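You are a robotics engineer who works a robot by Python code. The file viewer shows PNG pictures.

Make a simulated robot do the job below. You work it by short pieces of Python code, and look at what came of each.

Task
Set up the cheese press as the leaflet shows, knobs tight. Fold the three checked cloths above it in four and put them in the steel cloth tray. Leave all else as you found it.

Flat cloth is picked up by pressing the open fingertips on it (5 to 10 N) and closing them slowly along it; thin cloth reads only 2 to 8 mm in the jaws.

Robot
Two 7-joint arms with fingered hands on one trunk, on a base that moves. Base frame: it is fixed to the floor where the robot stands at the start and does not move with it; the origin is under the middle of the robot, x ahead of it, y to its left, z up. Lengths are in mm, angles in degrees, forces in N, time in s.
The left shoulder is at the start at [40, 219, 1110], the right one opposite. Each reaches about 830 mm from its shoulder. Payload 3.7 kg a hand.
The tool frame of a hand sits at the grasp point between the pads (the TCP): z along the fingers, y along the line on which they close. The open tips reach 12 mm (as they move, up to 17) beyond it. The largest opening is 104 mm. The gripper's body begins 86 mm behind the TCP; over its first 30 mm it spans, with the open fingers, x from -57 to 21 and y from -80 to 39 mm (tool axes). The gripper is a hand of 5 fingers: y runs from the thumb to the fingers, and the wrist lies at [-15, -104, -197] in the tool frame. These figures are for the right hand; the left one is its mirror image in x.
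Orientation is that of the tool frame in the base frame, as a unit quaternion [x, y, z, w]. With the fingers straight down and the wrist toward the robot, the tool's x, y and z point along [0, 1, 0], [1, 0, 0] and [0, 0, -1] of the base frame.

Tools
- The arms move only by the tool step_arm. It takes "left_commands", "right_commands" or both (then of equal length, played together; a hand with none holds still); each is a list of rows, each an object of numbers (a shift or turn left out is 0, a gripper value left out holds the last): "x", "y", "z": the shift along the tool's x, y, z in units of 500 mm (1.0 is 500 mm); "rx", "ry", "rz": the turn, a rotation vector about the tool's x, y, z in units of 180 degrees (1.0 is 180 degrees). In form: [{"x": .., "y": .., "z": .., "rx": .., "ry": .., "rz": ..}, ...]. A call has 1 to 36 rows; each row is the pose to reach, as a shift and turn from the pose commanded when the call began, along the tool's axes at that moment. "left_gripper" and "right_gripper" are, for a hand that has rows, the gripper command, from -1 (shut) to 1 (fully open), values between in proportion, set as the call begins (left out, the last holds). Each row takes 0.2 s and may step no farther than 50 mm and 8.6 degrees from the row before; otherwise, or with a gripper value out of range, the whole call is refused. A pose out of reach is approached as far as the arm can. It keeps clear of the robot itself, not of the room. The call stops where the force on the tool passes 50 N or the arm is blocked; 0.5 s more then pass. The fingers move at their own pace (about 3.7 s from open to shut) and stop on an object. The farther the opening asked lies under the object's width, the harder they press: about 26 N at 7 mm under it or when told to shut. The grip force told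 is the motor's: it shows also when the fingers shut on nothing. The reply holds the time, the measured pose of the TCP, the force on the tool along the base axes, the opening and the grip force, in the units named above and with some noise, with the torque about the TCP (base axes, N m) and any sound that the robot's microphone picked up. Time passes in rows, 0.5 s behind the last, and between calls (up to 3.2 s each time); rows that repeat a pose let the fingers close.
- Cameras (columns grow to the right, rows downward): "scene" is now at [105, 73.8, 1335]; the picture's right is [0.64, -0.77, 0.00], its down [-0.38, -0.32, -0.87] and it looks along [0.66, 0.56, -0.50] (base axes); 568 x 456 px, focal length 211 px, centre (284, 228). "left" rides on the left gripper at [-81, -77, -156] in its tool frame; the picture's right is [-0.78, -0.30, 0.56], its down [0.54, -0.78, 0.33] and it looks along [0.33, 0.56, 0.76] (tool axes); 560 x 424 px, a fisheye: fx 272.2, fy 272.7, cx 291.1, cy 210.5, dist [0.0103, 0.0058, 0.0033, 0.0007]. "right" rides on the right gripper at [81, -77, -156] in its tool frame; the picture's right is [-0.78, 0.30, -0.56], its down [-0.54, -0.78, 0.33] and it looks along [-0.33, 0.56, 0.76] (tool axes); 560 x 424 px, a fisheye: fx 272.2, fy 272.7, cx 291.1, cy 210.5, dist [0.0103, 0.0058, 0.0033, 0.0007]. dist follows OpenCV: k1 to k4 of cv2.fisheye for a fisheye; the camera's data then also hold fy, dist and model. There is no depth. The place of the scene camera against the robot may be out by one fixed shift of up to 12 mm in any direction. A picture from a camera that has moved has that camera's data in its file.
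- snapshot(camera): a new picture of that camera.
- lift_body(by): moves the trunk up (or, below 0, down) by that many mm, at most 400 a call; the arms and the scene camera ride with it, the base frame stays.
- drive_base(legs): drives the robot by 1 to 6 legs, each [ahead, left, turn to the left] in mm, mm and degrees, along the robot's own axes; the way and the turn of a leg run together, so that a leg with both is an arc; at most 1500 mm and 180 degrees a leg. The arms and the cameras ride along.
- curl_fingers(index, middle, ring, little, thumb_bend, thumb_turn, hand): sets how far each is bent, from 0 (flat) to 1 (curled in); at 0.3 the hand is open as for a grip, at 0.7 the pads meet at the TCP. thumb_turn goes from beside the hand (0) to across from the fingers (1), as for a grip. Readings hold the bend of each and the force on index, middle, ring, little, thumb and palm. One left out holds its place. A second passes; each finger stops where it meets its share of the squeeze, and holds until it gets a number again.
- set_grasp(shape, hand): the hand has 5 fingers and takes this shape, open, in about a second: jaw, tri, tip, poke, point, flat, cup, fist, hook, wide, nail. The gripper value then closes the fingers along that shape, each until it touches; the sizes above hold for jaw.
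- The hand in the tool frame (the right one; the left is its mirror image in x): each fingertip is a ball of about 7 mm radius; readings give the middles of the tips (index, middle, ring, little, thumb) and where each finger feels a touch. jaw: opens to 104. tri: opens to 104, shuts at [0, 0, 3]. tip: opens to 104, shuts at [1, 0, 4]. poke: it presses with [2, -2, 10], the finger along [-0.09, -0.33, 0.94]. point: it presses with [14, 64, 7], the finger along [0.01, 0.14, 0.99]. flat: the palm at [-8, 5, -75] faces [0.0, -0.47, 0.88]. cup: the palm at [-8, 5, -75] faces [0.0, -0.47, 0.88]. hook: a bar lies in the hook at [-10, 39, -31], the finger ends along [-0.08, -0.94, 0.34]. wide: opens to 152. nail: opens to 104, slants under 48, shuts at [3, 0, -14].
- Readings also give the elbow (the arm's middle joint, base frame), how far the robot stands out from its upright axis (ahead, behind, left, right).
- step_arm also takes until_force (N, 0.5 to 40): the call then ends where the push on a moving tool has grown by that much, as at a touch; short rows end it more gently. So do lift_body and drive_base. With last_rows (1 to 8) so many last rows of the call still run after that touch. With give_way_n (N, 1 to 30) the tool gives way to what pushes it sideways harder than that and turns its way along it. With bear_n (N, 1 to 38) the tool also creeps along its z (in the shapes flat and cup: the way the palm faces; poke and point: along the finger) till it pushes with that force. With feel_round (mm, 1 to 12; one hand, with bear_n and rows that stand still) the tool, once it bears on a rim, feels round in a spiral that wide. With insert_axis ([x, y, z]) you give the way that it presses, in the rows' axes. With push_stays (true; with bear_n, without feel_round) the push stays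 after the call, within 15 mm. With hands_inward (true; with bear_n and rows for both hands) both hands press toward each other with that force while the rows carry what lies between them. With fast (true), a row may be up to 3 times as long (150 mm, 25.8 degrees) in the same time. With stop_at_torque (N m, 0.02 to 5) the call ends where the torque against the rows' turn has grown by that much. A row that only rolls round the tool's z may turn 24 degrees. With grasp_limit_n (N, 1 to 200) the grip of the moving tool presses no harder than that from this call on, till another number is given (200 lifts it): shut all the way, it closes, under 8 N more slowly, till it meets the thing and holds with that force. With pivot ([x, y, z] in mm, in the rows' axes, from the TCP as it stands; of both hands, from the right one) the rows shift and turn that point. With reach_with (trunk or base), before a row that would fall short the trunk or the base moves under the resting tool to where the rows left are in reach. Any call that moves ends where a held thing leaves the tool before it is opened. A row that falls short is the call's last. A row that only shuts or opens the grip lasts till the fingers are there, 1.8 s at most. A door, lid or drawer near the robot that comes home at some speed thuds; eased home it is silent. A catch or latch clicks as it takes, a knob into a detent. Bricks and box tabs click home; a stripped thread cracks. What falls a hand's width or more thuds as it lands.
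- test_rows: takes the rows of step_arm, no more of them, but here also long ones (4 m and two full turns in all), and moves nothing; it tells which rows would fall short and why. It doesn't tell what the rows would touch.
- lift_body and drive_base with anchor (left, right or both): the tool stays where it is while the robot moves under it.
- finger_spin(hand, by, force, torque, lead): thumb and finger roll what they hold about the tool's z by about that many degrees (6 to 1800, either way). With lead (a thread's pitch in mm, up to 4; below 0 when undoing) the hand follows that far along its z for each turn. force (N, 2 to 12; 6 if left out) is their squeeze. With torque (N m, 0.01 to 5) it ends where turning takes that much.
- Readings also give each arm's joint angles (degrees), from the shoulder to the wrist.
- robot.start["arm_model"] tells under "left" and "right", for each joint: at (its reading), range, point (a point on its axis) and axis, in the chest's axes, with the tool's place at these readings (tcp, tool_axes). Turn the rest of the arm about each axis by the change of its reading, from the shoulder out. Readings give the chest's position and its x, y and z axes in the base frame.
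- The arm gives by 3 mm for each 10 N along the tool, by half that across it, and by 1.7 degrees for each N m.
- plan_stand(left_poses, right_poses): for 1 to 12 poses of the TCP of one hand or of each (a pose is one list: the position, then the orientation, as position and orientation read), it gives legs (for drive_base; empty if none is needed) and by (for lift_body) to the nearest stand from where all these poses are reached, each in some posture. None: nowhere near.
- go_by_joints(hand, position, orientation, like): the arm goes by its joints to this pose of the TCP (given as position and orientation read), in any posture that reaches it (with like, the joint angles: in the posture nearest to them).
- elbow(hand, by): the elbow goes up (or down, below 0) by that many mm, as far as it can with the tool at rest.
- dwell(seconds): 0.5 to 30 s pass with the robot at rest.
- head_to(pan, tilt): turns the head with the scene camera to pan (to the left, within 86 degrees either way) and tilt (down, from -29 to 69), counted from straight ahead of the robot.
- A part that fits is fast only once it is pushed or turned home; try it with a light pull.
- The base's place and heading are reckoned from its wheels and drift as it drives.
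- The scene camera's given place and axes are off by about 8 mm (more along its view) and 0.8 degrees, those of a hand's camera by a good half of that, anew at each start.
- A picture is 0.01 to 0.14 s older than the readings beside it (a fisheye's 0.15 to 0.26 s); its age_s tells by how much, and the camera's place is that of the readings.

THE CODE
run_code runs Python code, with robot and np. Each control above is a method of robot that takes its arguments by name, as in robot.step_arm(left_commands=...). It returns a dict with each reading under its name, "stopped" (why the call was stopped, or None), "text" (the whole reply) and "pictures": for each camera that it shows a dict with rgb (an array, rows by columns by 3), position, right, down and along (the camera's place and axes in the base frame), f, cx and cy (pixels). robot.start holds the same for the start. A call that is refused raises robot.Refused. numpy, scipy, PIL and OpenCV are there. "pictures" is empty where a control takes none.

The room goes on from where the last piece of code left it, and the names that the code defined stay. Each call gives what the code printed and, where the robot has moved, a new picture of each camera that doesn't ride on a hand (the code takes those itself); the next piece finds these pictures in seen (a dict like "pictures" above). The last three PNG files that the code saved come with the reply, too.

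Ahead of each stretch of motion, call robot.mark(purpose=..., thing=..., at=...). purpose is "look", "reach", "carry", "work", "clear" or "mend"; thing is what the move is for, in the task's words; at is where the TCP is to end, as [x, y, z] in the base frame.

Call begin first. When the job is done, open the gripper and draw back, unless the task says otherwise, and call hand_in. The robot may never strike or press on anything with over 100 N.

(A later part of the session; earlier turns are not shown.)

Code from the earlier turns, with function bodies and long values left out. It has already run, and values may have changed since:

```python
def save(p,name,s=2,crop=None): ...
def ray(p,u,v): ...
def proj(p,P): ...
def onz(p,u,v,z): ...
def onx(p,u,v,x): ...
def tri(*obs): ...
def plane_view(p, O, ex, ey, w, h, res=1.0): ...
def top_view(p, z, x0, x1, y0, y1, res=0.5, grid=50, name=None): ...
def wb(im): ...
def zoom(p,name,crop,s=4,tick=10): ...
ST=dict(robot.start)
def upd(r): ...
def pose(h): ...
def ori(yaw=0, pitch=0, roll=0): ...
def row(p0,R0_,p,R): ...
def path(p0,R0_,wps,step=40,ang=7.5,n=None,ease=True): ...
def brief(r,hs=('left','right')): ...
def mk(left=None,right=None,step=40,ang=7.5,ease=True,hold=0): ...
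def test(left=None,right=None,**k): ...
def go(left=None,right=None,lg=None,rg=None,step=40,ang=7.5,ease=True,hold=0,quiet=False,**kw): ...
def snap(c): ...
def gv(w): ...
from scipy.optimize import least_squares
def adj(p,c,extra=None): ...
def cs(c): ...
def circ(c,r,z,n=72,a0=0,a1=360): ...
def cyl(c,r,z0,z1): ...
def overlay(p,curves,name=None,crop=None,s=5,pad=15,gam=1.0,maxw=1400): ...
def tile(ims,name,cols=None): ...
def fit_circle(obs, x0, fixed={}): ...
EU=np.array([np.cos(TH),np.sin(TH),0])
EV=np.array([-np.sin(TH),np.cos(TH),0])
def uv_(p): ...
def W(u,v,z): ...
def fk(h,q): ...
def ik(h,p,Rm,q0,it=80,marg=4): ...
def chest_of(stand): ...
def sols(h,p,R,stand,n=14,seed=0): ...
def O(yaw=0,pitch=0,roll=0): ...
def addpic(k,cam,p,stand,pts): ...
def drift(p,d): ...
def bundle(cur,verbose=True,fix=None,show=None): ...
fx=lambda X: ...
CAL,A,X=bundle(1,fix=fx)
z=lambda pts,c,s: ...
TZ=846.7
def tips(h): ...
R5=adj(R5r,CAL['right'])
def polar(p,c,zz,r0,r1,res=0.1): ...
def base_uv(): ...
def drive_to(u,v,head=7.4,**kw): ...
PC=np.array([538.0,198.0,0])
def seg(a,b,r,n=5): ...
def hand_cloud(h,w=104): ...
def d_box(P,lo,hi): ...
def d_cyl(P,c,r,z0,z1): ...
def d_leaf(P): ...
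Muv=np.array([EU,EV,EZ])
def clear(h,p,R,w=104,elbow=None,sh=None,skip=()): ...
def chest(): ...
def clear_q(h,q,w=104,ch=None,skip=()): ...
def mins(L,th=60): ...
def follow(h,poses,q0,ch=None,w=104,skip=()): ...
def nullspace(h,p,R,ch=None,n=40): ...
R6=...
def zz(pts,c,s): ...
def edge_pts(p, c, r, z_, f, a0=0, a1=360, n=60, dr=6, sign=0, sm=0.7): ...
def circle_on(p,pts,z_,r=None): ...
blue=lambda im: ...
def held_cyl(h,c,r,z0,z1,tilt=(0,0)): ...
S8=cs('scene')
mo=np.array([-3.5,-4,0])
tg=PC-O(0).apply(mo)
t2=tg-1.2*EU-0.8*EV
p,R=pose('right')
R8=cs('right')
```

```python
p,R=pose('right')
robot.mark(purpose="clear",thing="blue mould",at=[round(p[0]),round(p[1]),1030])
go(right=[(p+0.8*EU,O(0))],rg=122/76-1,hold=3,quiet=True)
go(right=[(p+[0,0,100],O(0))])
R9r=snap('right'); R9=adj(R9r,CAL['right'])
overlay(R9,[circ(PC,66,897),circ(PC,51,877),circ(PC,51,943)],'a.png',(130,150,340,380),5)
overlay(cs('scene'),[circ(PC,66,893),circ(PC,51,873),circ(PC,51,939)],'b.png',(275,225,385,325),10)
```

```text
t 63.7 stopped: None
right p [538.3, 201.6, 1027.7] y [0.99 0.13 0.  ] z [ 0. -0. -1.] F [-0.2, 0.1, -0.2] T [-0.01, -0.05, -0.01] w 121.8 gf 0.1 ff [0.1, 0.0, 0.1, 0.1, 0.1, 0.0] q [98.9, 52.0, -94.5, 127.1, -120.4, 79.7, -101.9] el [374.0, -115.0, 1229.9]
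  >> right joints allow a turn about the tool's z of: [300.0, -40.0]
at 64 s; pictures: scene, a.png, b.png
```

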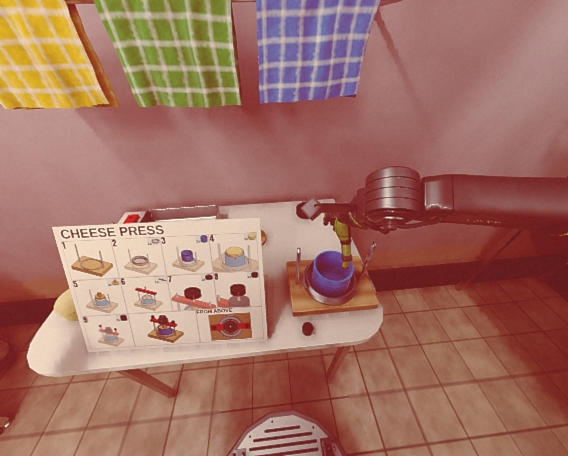

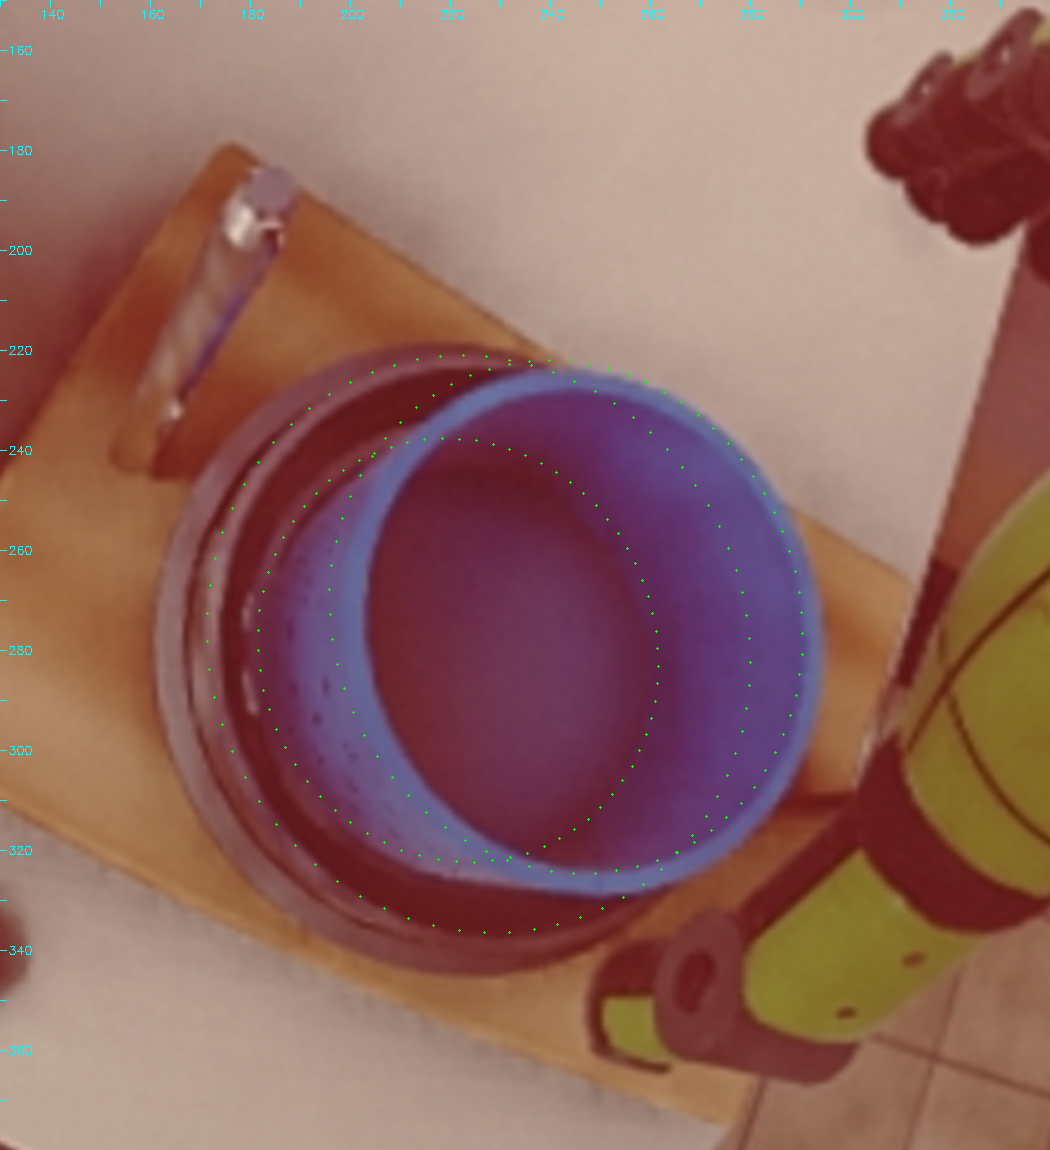

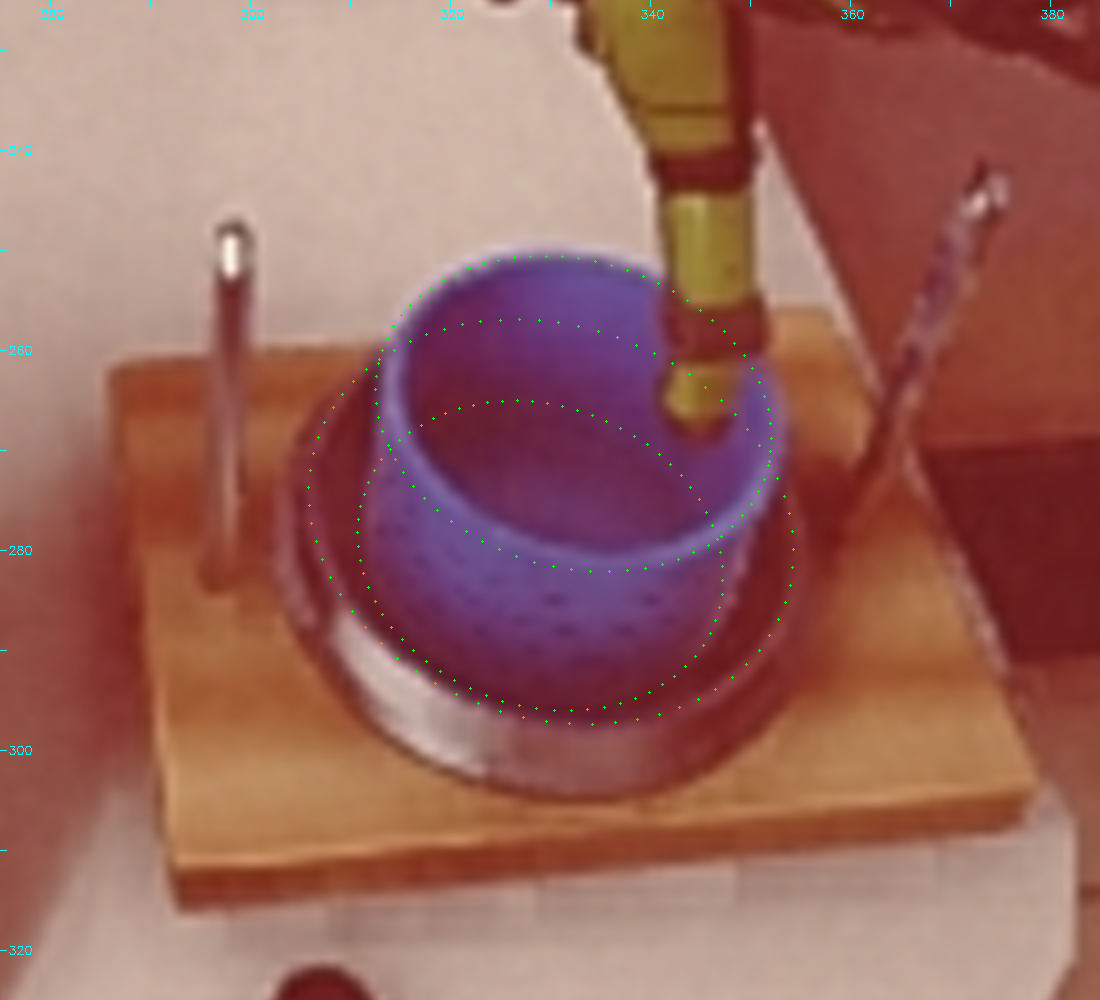

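```python
def avg_snap(c,n=6):
    ps=[snap(c) for _ in range(n)]; q=dict(ps[0]); q['rgb']=np.mean([p['rgb'] for p in ps],0); return q
def enh(p,crop,lo=1,hi=99,g=0.7):
    q=dict(p); im=np.asarray(p['rgb']).astype(float); c=im[crop[1]:crop[3],crop[0]:crop[2]].reshape(-1,3)
    a=np.percentile(c,lo,0);b=np.percentile(c,hi,0); q['rgb']=(255*np.clip((im-a)/(b-a),0,1)**g).astype(np.uint8); return q
R9=adj(avg_snap('right'),CAL['right'])
c0=PC-3*EV-1*EU
pin=edge_pts(R9,c0,46.5,943,lambda im:im[...,1],0,360,72,dr=3.5,sign=1)
pout=edge_pts(R9,c0,51,943,lambda im:im[...,2],200,380,40,dr=3.5,sign=-1)
def tilt_res(x,pts,r):
    n=np.array([x[3],x[4],1.]); n/=np.linalg.norm(n); out=[]
    for u,v in pts:
        o,d=ray(R9,u,v); P=o+d*((x[:3]-o)@n)/(d@n); out.append(np.linalg.norm(P-x[:3])-r)
    return out
s=least_squares(lambda x:tilt_res(x,pin,x[5])+tilt_res(x,pout,51),[*c0[:2],943,0,0,46.5],loss='cauchy',f_scale=0.3)
print(uv_(s.x[:3]),np.degrees(Muv[:2,:2]@s.x[3:5]).round(1),s.x[5].round(2),np.median(np.abs(s.fun)).round(2),uv_(PC))
E=enh(R9,(165,225,250,335))
zoom(E,'a.png',(155,210,300,350),8)
tile([polar(E,PC,878,40,68)],'b.png')
```

```text
[555.5 125.2 950.4] [-0.1 -0. ] 46.49 0.1 [559.  127.1   0. ]
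at 64 s; pictures: a.png, b.png
```

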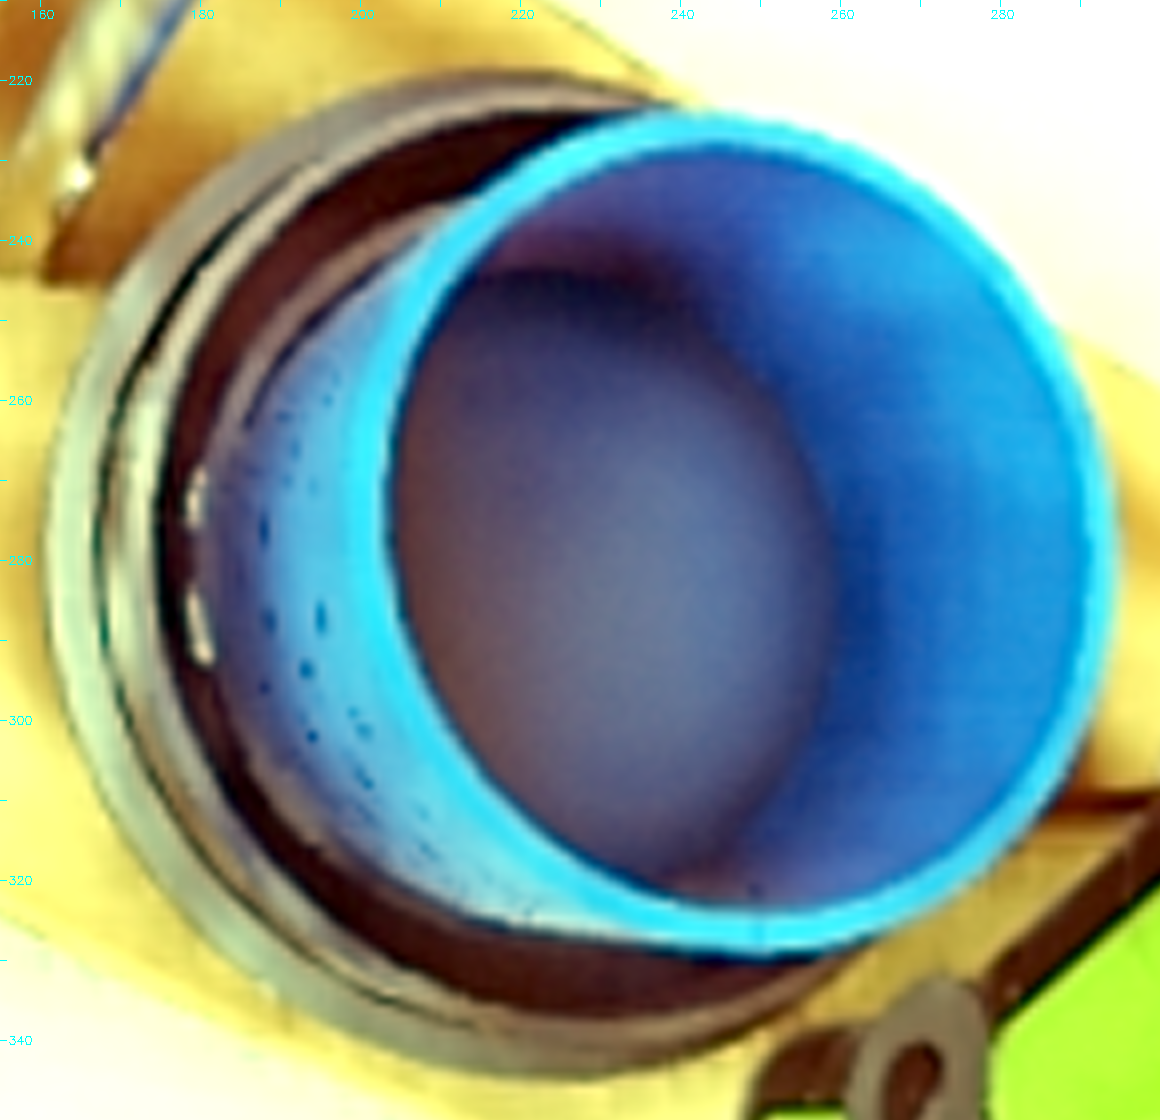

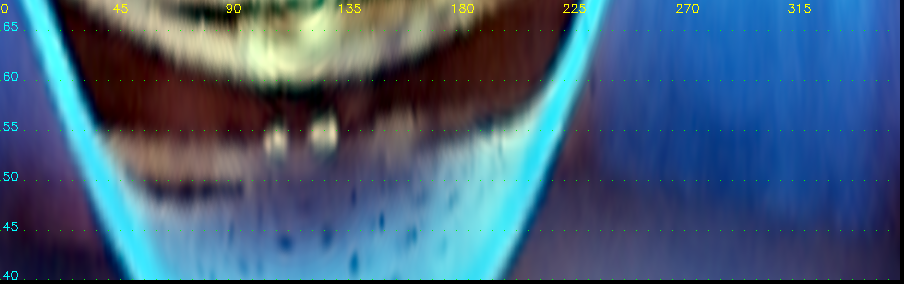

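```python
def rimfit(p,c0,z0,rm=48.75,a_in=(0,360),a_out=(0,360),tilt=True):
    pin=edge_pts(p,c0,46.5,z0,lambda im:im[...,1],*a_in,72,dr=3.5,sign=1)
    pout=edge_pts(p,c0,51,z0,lambda im:im[...,2],*a_out,50,dr=3.5,sign=-1)
    def tr(x,pts,r):
        n=np.array([x[3]/57.3,x[4]/57.3,1.]); n/=np.linalg.norm(n); out=[]
        for u,v in pts:
            o,d=ray(p,u,v); P=o+d*((x[:3]-o)@n)/(d@n); out.append(np.linalg.norm(P-x[:3])-r)
        return out
    best=[]
    for t0 in ((2,2),(-2,-2),(2,-2)):
        s=least_squares(lambda x:tr(x,pin,rm-x[5])+tr(x,pout,rm+x[5])+([] if tilt else [x[3]*50,x[4]*50]),[*c0[:2],z0,*t0,2.2],loss='soft_l1',f_scale=0.2,x_scale=1,diff_step=None,xtol=1e-12,ftol=1e-12)
        best.append((s.cost,s.x,np.median(np.abs(s.fun))))
    c,x,m=min(best,key=lambda a:a[0]); return uv_(x[:3]),(Muv[:2,:2]@x[3:5]).round(1),x[5].round(2),round(m,2)
print('R9',rimfit(R9,c0,943,a_out=(200,380)),rimfit(R9,c0,943,a_out=(200,380),tilt=False))
print('R6',rimfit(R6,W(914,293,0),913,a_out=(170,360)),rimfit(R6,W(914,293,0),913,a_out=(170,360),tilt=False))
print('R1',rimfit(A['R1'],W(908.5,292,0),913,a_out=(-80,80),tilt=False))
print('rod',uv_(tri((R9,183.7,187.7),(R5,187.5,168.5),(A['R1'],116.7,370.9))[0]),uv_(onz(R9,183.7,187.7,1020.5)),uv_(onz(R5,187.5,168.5,1020.5)))
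```

```text
R9 (array([555.5, 125.2, 950.5]), array([-0.1, -0.1]), np.float64(2.26), np.float64(0.1)) (array([555.5, 125.2, 950.4]), array([-0., -0.]), np.float64(2.25), np.float64(0.1))
R6 (array([913.1, 293.6, 912.7]), array([0.6, 2.7]), np.float64(3.09), np.float64(0.22)) (array([912.8, 294.3, 914.8]), array([0., 0.]), np.float64(3.1), np.float64(0.42))
R1 (array([910.2, 292.8, 911.4]), array([-0.,  0.]), np.float64(2.55), np.float64(0.16))
rod [ 557.8  218.7 1022.2] [ 560.3  218.2 1020.5] [ 557.3  218.9 1020.5]
at 64 s; pictures: none, as the robot has not moved
```

```python
MC=W(556.0,125.0,0)
L3r=avg_snap('left',3); L3=adj(L3r,CAL['left']); S9=adj(avg_snap('scene',3),CAL['scene'])
for h in (45,55,65): print(h,uv_(onz(A['L2'],386.3,211.7,TZ+h)))
ch=onz(A['L2'],386.3,211.7,TZ+55)
cc=cyl(ch,43,TZ+4,TZ+51)+[circ(ch,39,TZ+55)]
tile([overlay(L3,cc,None,None,8,20),overlay(S9,cc,None,None,10,15)],'a.png')
tile([overlay(A['S4'],cc,None,None,12,15),overlay(S8,cc,None,None,8,15)],'b.png')
```

```text
45 [562.  804.5 891.7]
55 [557.2 803.9 901.7]
65 [552.5 803.2 911.7]
at 64 s; pictures: a.png, b.png
```

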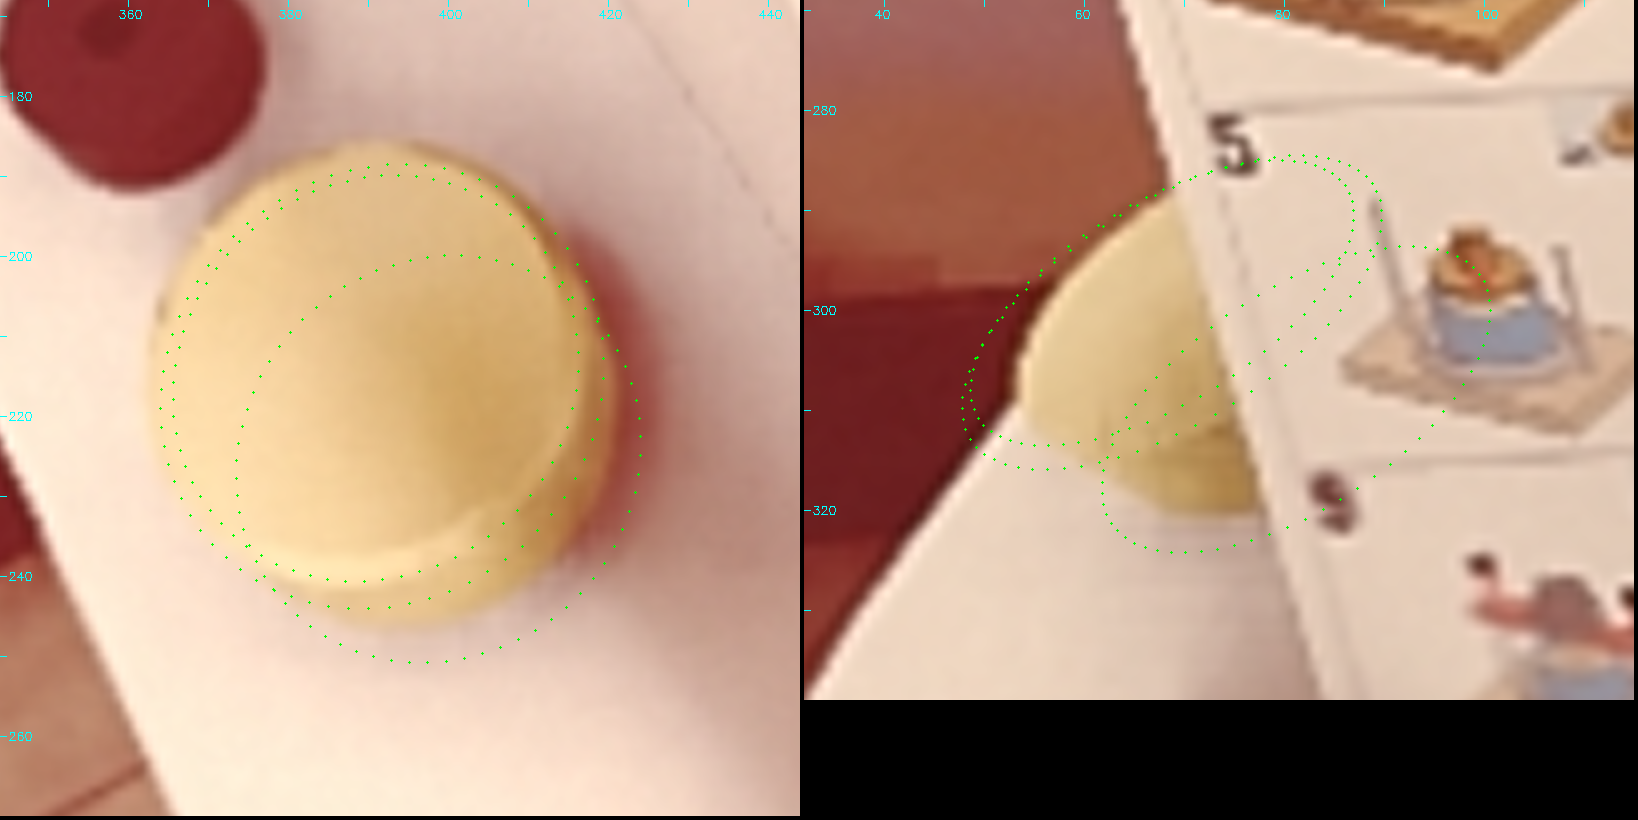

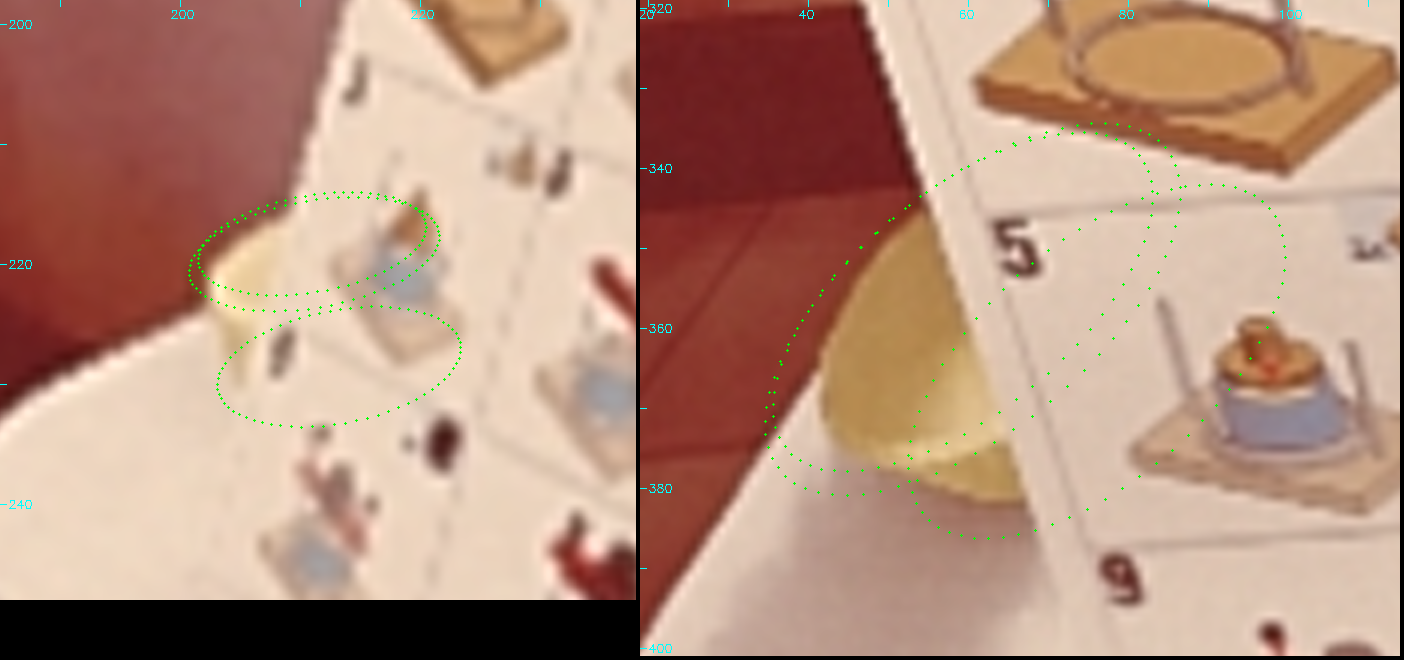

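```python
OC=O(-25)
a=follow('left',path(*pose('left'),[(W(545,815,1020),O(-15)),(W(566,806,935),OC)]),ST['left_joint angles']); print(a)
b=follow('left',path(W(566,806,935),OC,[(W(566,806,880),OC)]),a['q']); print(b)
c=follow('left',path(W(566,806,880),OC,[(W(550,825,1000),OC),(W(520,800,1160),O(-25)),(W(520,500,1185),O(-35)),(W(535,200,1170),O(-45)),(W(556,125,1060),O(-50)),(W(556,125,965),O(-50))]),b['q'],w=90); print(c)
lw=[(W(545,815,1020),O(-15)),(W(566,806,935),OC)]; rw=[(W(580,90,1062),O(0)),(W(650,-90,1070),O(10))]
print(follow('right',path(*pose('right'),rw),ST['right_joint angles']))
t=test(left=lw,right=rw)
```

```text
{'q': array([ 12.,  59.,  13.,  83.,  76., -79., -36.]), 'err': np.float64(0.002), 'margin': 14, 'clear': {'leafback': 40}}
{'q': array([ 10.,  55.,  12.,  80.,  74., -74., -41.]), 'err': np.float64(0.0), 'margin': 38, 'clear': {'leafback': 40, 'table': 20}}
{'q': array([ 67.,  -0., -71.,  90.,  46., -76.,  32.]), 'err': np.float64(0.002), 'margin': 7, 'clear': {'leaflet': 36, 'leafback': 48, 'rodL': 42, 'rodR': 34, 'table': 39}}
{'q': array([ 101.,   70.,  -91.,   92.,  -95.,   63., -166.]), 'err': np.float64(0.0), 'margin': 6, 'clear': {'rodR': 35}}
8 rows: every row is in reach
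left fingertips at the last pose, as now bent (base frame): [[511.0, 850.0, 931.0], [517.0, 865.0, 930.0], [523.0, 881.0, 934.0], [525.0, 897.0, 953.0], [402.0, 891.0, 932.0]]
right fingertips at the last pose, as now bent (base frame): [[719.0, 21.0, 1071.0], [724.0, 4.0, 1070.0], [729.0, -12.0, 1074.0], [732.0, -27.0, 1094.0], [591.0, -26.0, 1073.0]]
at 64 s; pictures: scene
```

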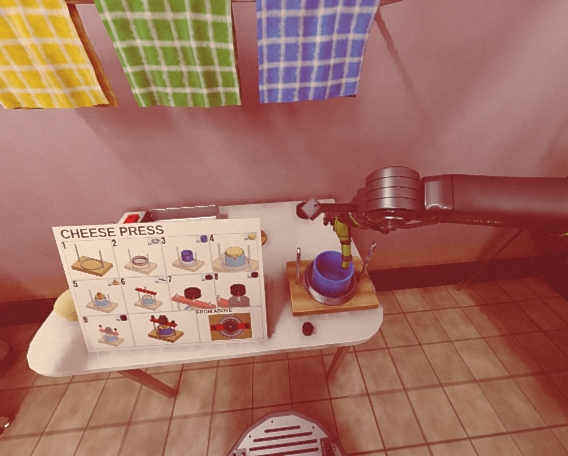

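```python
rw=[(W(580,90,1062),O(0)),(W(660,-80,1070),O(-5))]
robot.mark(purpose="reach",thing="cheese",at=W(566,806,880).round().tolist())
go(left=lw,right=rw,rg=0.3)
L4=adj(avg_snap('left',3),CAL['left'])
ch=W(566,806,0)
cc=cyl(ch,44.5,TZ+4,TZ+39)+[circ(ch,40,TZ+43)]+cyl(W(672.3,816.6,0),28,TZ,873)
overlay(L4,cc+[t[None] for t in tips('left')],'a.png',(200,100,440,380),4.5)
```

```text
t 66.5 stopped: None
left p [458.5, 873.1, 934.8] y [ 0.95 -0.3  -0.  ] z [-0.  0. -1.] F [0.1, -0.2, 0.3] T [0.04, 0.01, 0.01] w 103.7 gf 0.0 ff [0.1, 0.0, 0.0, 0.0, 0.1, 0.0] q [12.9, 58.4, 12.7, 83.6, 75.6, -79.8, -35.5] el [105.0, 806.8, 1045.0]
right p [665.3, 5.2, 1068.6] y [1.   0.04 0.  ] z [-0.    0.01 -1.  ] F [-0.2, -0.1, 0.2] T [0.0, -0.02, 0.0] w 96.8 gf 0.1 ff [0.1, 0.1, 0.1, 0.0, 0.0, 0.1] q [100.4, 66.8, -91.1, 95.2, -106.0, 67.0, -143.6] el [312.9, -168.8, 1223.9]
  >> left joints allow a turn about the tool's z of: [80.0, -110.0]
  >> right joints allow a turn about the tool's z of: [140.0, -20.0]
at 67 s; pictures: scene, a.png
```

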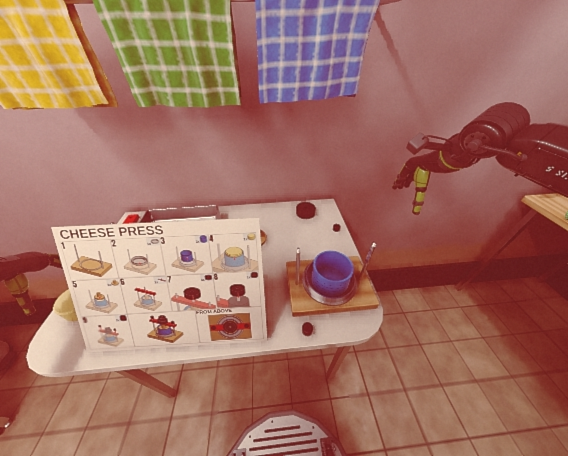

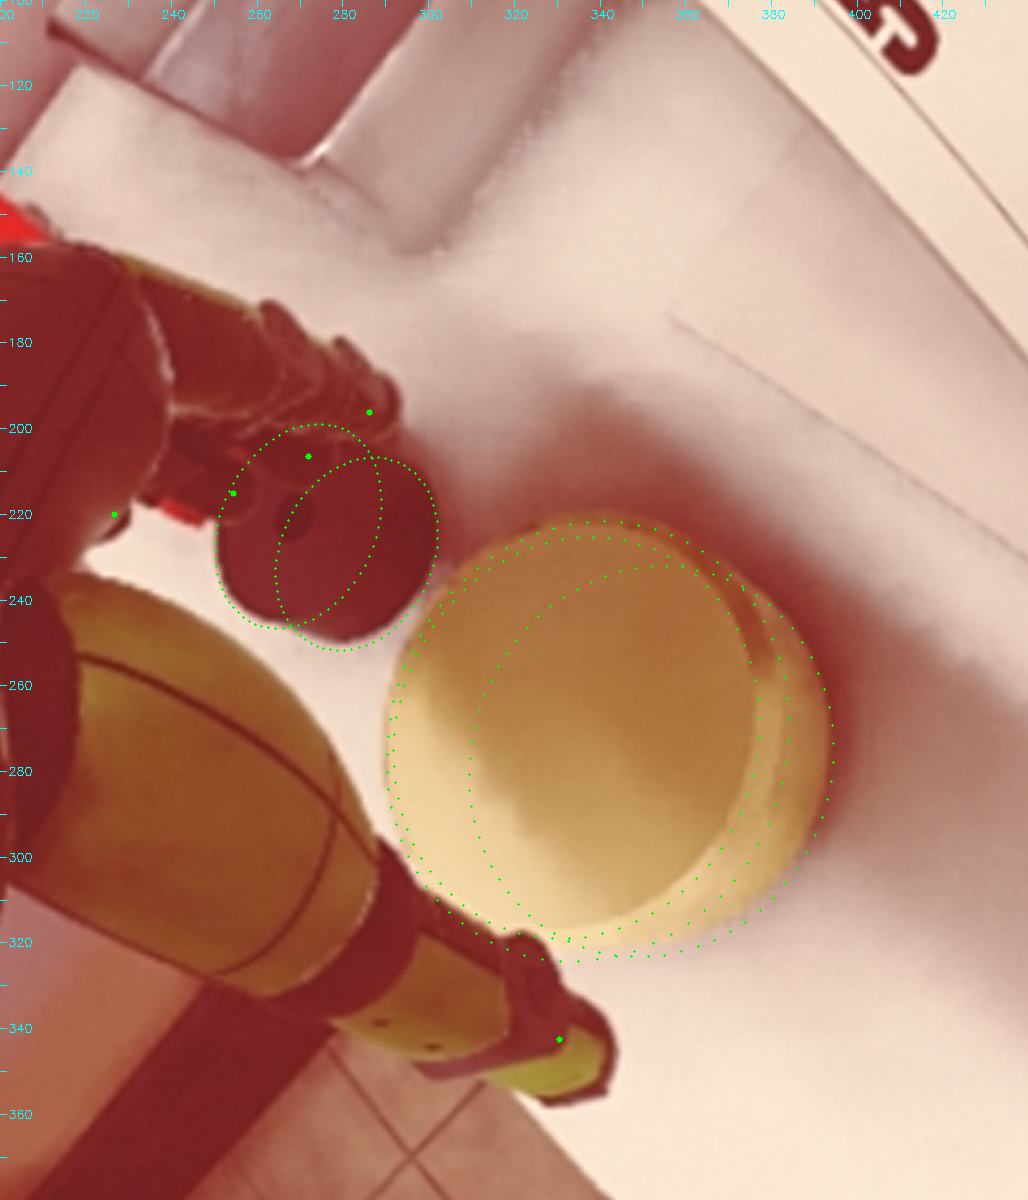

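```python
pg=W(567.7,805.3,881)-3*OC.apply([1,0,0])
go(left=[(pg+[0,0,22],OC)],quiet=True)
r=go(left=[(pg,OC)],step=10,until_force=4)
if not r['stopped']:
    go(left=[(pg,OC)],lg=gv(78),hold=5,grasp_limit_n=14)
    print(ST['left_fingertips'],ST.get('left_touch'))
    L5=adj(avg_snap('left',2),CAL['left'])
    zt=ST['left_position'][2]
    overlay(L5,held_cyl('left',(3,0),44.5,zt-886,zt-850.7)+held_cyl('left',(3,0),40,zt-890,zt-890),'a.png',(200,140,400,380),4.5)
```

```text
t 68.6 stopped: None
left p [458.2, 868.4, 881.2] y [ 0.96 -0.3  -0.  ] z [-0.  0. -1.] F [0.0, -0.3, 0.3] T [0.06, 0.01, 0.02] w 103.7 gf 0.0 ff [0.0, 0.1, 0.1, 0.1, 0.0, 0.1] q [9.2, 54.4, 12.1, 81.7, 73.3, -74.5, -38.9] el [99.0, 793.8, 1023.0]
  >> left joints allow a turn about the tool's z of: [80.0, -220.0]
t 70.0 stopped: None
left p [458.7, 868.9, 881.2] y [ 0.95 -0.3  -0.  ] z [-0. -0. -1.] F [-0.5, -0.7, 0.0] T [0.07, -0.01, 0.03] w 84.0 gf 14.5 ff [6.7, 4.1, 1.4, 0.1, 12.6, 0.1] q [9.5, 54.3, 12.0, 81.1, 73.8, -74.6, -39.7] el [101.1, 793.9, 1022.9]
  >> left joints allow a turn about the tool's z of: [80.0, -220.0]
[[-5.5, 47.9, 4.0], [10.7, 50.8, 3.7], [27.7, 45.1, -0.1], [42.4, 41.8, -12.7], [-1.6, -47.9, 3.1]] [[-5.2, 44.1, 4.0], [11.8, 44.7, 4.5], [26.3, 39.8, 0.7], None, [-0.1, -43.2, 2.1]]
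at 70 s; pictures: scene, a.png
```

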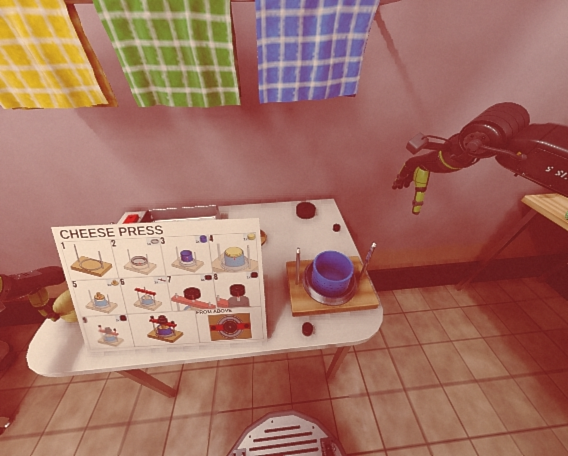

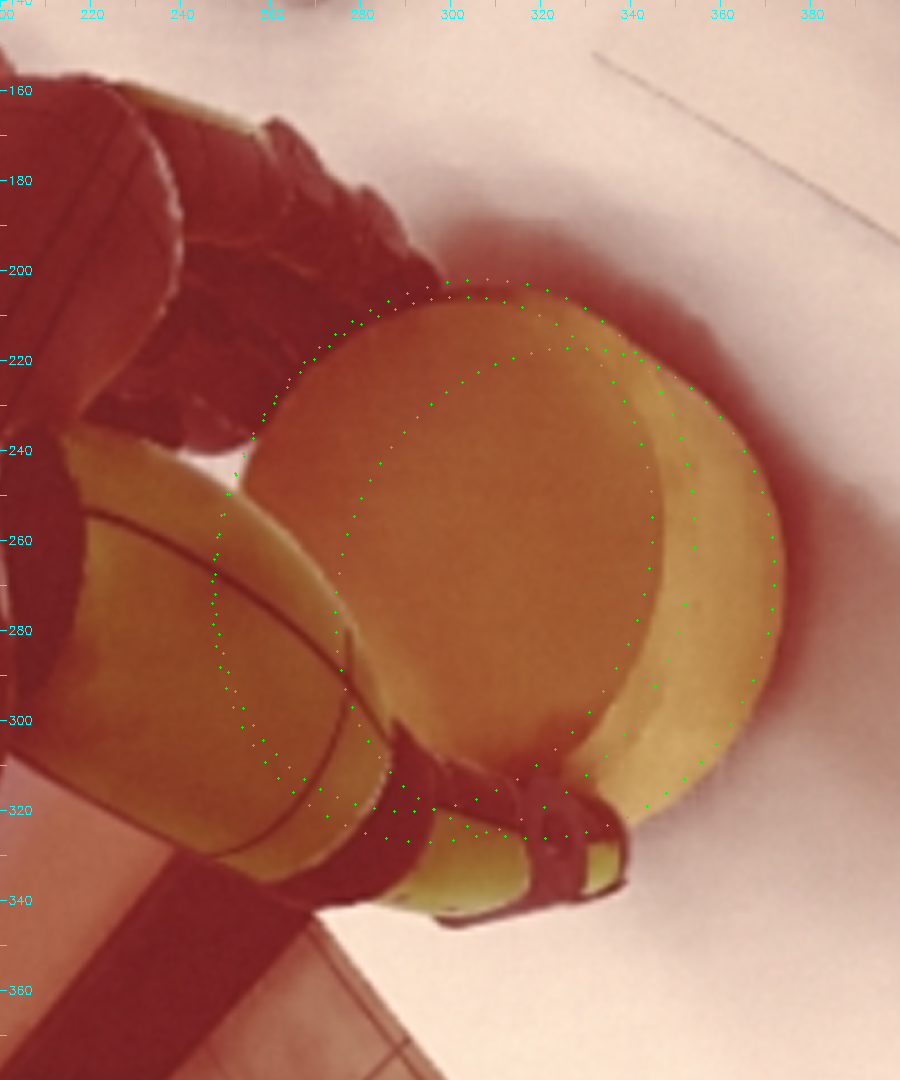

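```python
OP=O(-50); co=np.array([1.6,-0.7,0])
tg=MC-OP.apply(co)
robot.mark(purpose="carry",thing="cheese",at=[round(tg[0]),round(tg[1]),962])
p,R=pose('left')
w=[(p+W(-8,10,80),OC),(W(520,810,1140),OC),(W(520,640,1190),O(-32)),(W(530,330,1185),O(-43)),(tg+W(-6,25,1110),OP),(tg+[0,0,1005],OP)]
print(follow('left',path(p,R,w),ST['left_joint angles'],w=88))
t=test(left=w,step=45)
if 'every row' in t['text']:
    go(left=w,step=45)
    L6=adj(avg_snap('left',3),CAL['left'])
    overlay(L6,held_cyl('left',co,44.5,-5,30.5)+[circ(MC,46.5,945),circ(MC,51,945),W(557,219,1018)[None],W(557,36,1018)[None]],'a.png',(200,140,430,380),4.5)
```

```text
{'q': array([ 71.,  -1., -68.,  91.,  49., -80.,  32.]), 'err': np.float64(0.001), 'margin': 7, 'clear': {'leaflet': 39, 'leafback': 43, 'rodL': 51, 'rodR': 36, 'table': 40}}
29 rows: every row is in reach
left fingertips at the last pose, as now bent (base frame): [[564.0, 157.0, 1001.0], [577.0, 168.0, 1001.0], [584.0, 184.0, 1005.0], [592.0, 196.0, 1017.0], [497.0, 226.0, 1002.0]]
t 76.9 stopped: None
left p [533.0, 193.7, 1005.4] y [ 0.73 -0.68  0.  ] z [ 0. -0. -1.] F [0.0, -0.3, -3.0] T [0.02, 0.01, 0.01] w 81.8 gf 14.1 ff [6.5, 4.0, 2.2, 0.0, 12.8, 0.0] q [75.6, 0.5, -73.0, 91.4, 53.4, -76.4, 36.1] el [392.0, 551.9, 1125.0]
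  >> left joints allow a turn about the tool's z of: [90.0, -80.0]
at 77 s; pictures: scene, a.png
```

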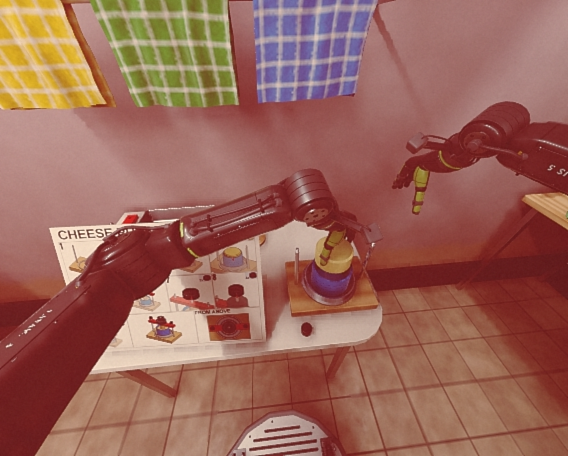

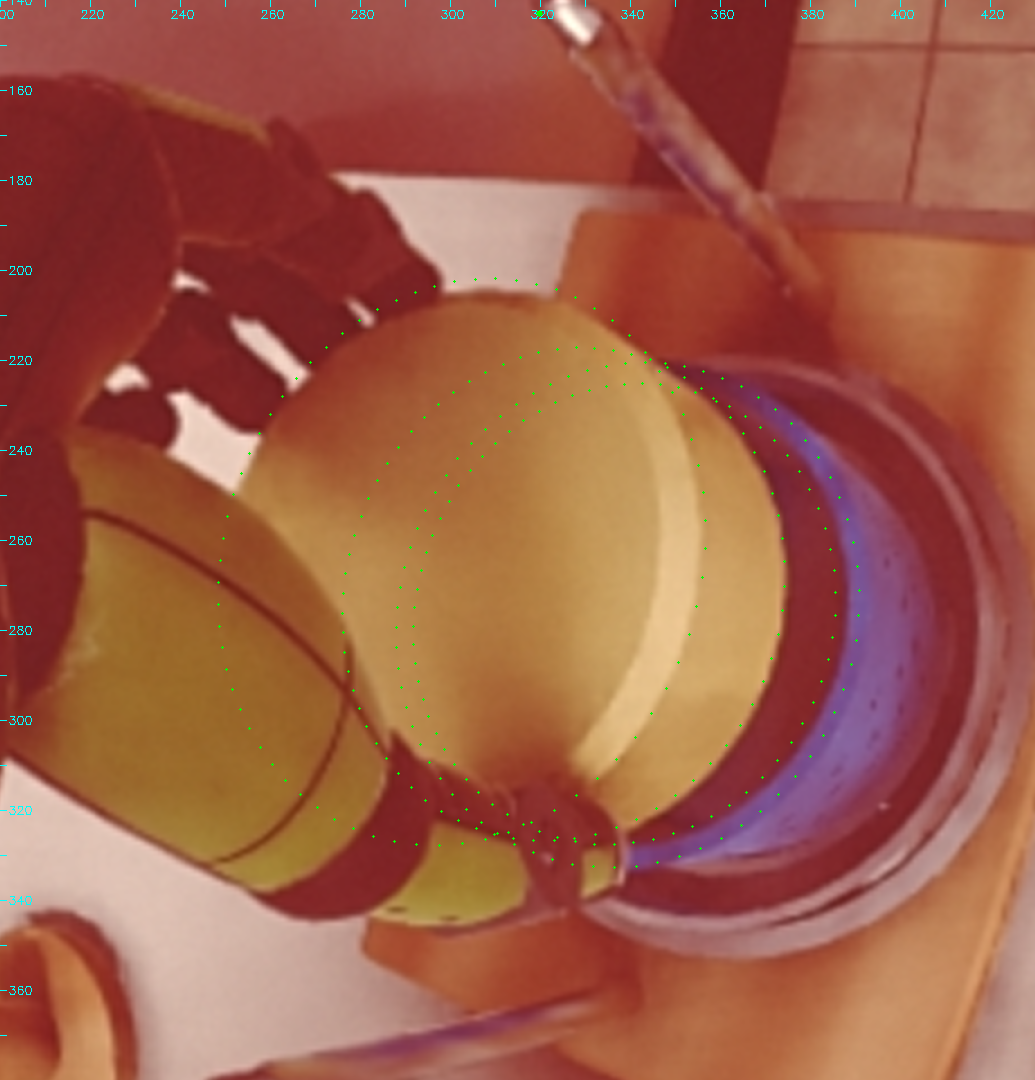

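```python
def fit_edges(p,sets,x0,fixz=None):
    # sets: list of (pts,r); horizontal circle centre x,y,z
    def res(x):
        z_=fixz if fixz is not None else x[2]
        return np.concatenate([np.linalg.norm(np.array([onz(p,u,v,z_)[:2] for u,v in pts])-x[:2],axis=1)-r for pts,r in sets]+[[(x[2]-x0[2])*1e-3]])
    s=least_squares(res,x0,loss='soft_l1',f_scale=0.3); return s.x,round(float(np.median(np.abs(s.fun))),2)
pin=edge_pts(L6,MC-2*EU,46.5,945,lambda im:im[...,2],110,265,40,dr=3,sign=1)
for z_ in (None,940,945):
    x,e=fit_edges(L6,[(pin,46.6)],[*MC[:2],945],z_); print(z_,uv_(x),e)
print(uv_(pose('left')[0]), uv_(tri((L6,384,208),(A['R1'],246.2,395.6),(A['R0'],240,162.4))[0]))
overlay(L6,[np.array([onz(L6,u,v,945) for u,v in pin])],'a.png',(300,200,430,360),6)
```

```text
None [554.  124.6 944. ] 0.11
940 [554.9 124.5 945. ] 0.18
945 [553.7 124.7 945. ] 0.08
[ 553.5  123.4 1005.4] [555.1  34.9 872.1]
at 77 s; pictures: a.png
```

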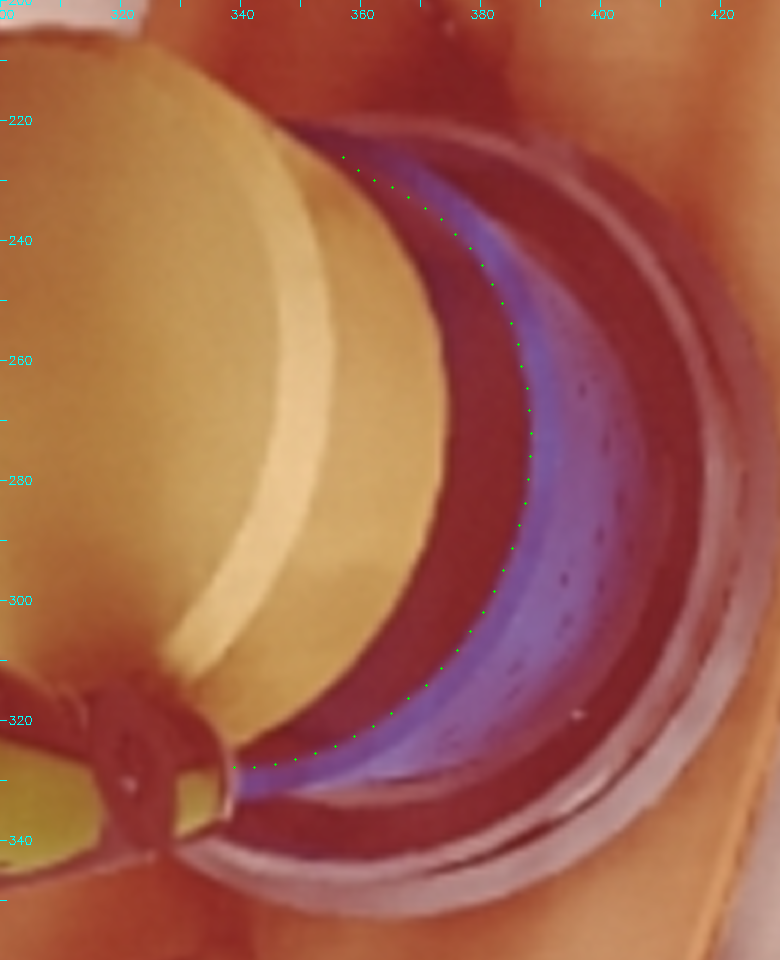

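```python
t2=W(554,124.6,0)-OP.apply([1.6,-1.2,0])
go(left=[(t2+[0,0,986],OP)],step=20,quiet=True)
r=go(left=[(t2+[0,0,954],OP)],step=4,until_force=3,ease=False)
L7=adj(avg_snap('left',2),CAL['left'])
overlay(L7,held_cyl('left',co,44.5,-5,30.5)[:1]+[circ(W(554,124.6,0),51,944)],'a.png',(220,170,430,370),4.5); print(ST.get('left_touch'))
```

```text
t 79.7 stopped: None
left p [533.2, 192.6, 954.2] y [ 0.73 -0.68  0.  ] z [ 0. -0. -1.] F [-0.3, -0.5, -2.6] T [0.06, -0.03, 0.03] w 83.4 gf 14.5 ff [6.9, 4.5, 1.4, 0.0, 12.3, 0.0] q [70.4, 1.2, -76.5, 90.6, 48.5, -71.9, 36.1] el [383.9, 554.0, 1096.0]
  >> left joints allow a turn about the tool's z of: [90.0, -80.0]
[[-4.3, 43.5, 4.5], [10.8, 45.3, 4.6], [25.8, 39.9, 3.8], None, [-0.7, -42.2, 2.0]]
at 80 s; pictures: scene, a.png
```

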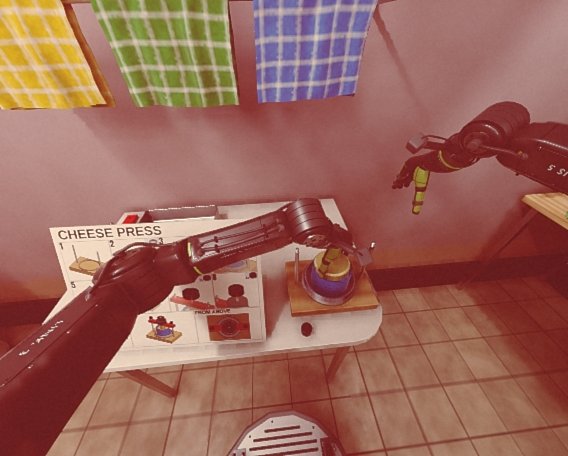

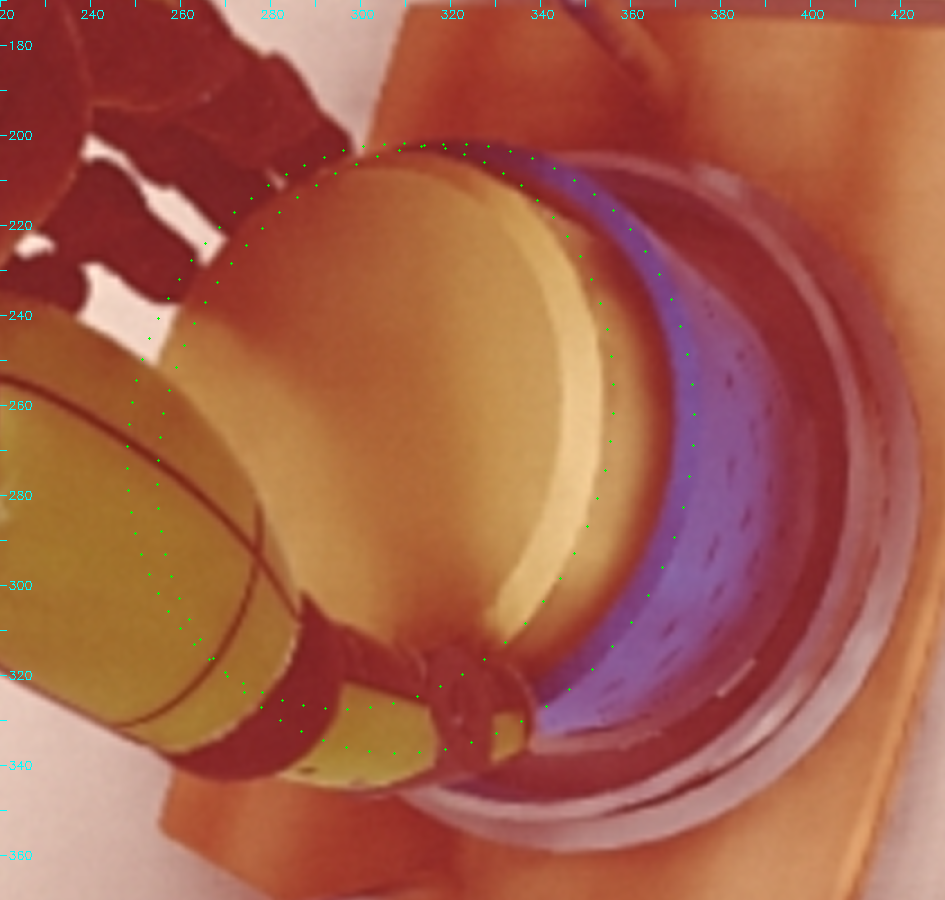

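```python
p,R=pose('left')
robot.mark(purpose="clear",thing="cheese",at=[round(p[0]),round(p[1]),1060])
go(left=[(p+[0,0,-1.5],OP)],lg=gv(100),hold=3)
go(left=[(p+[0,0,105],OP)])
L8=adj(avg_snap('left',3),CAL['left'])
overlay(L8,[circ(W(554,124.6,0),51,942),circ(W(554,124.6,0),40,919)],'a.png',(280,190,450,370),6)
zoom(snap('scene'),'b.png',(275,225,385,325),10)
```

```text
t 80.8 stopped: None
left p [533.3, 192.7, 952.7] y [ 0.74 -0.67 -0.  ] z [ 0.  0. -1.] F [-0.2, -0.1, 0.1] T [0.02, -0.05, 0.01] w 93.8 gf 0.0 ff [0.0, 0.0, 0.1, 0.1, 0.1, 0.0] q [70.3, 1.0, -76.6, 90.4, 48.2, -72.1, 36.4] el [383.1, 553.0, 1096.0]
  >> left joints allow a turn about the tool's z of: [90.0, -80.0]
t 82.5 stopped: None
left p [532.6, 192.2, 1058.0] y [ 0.74 -0.67 -0.  ] z [ 0.    0.01 -1.  ] F [-0.1, -0.2, 0.2] T [0.05, -0.01, 0.01] w 93.7 gf 0.0 ff [0.0, 0.1, 0.0, 0.0, 0.1, 0.1] q [80.9, -1.2, -69.0, 90.2, 57.8, -81.1, 35.9] el [397.9, 543.0, 1155.8]
  >> left joints allow a turn about the tool's z of: [90.0, -80.0]
at 83 s; pictures: scene, a.png, b.png
```

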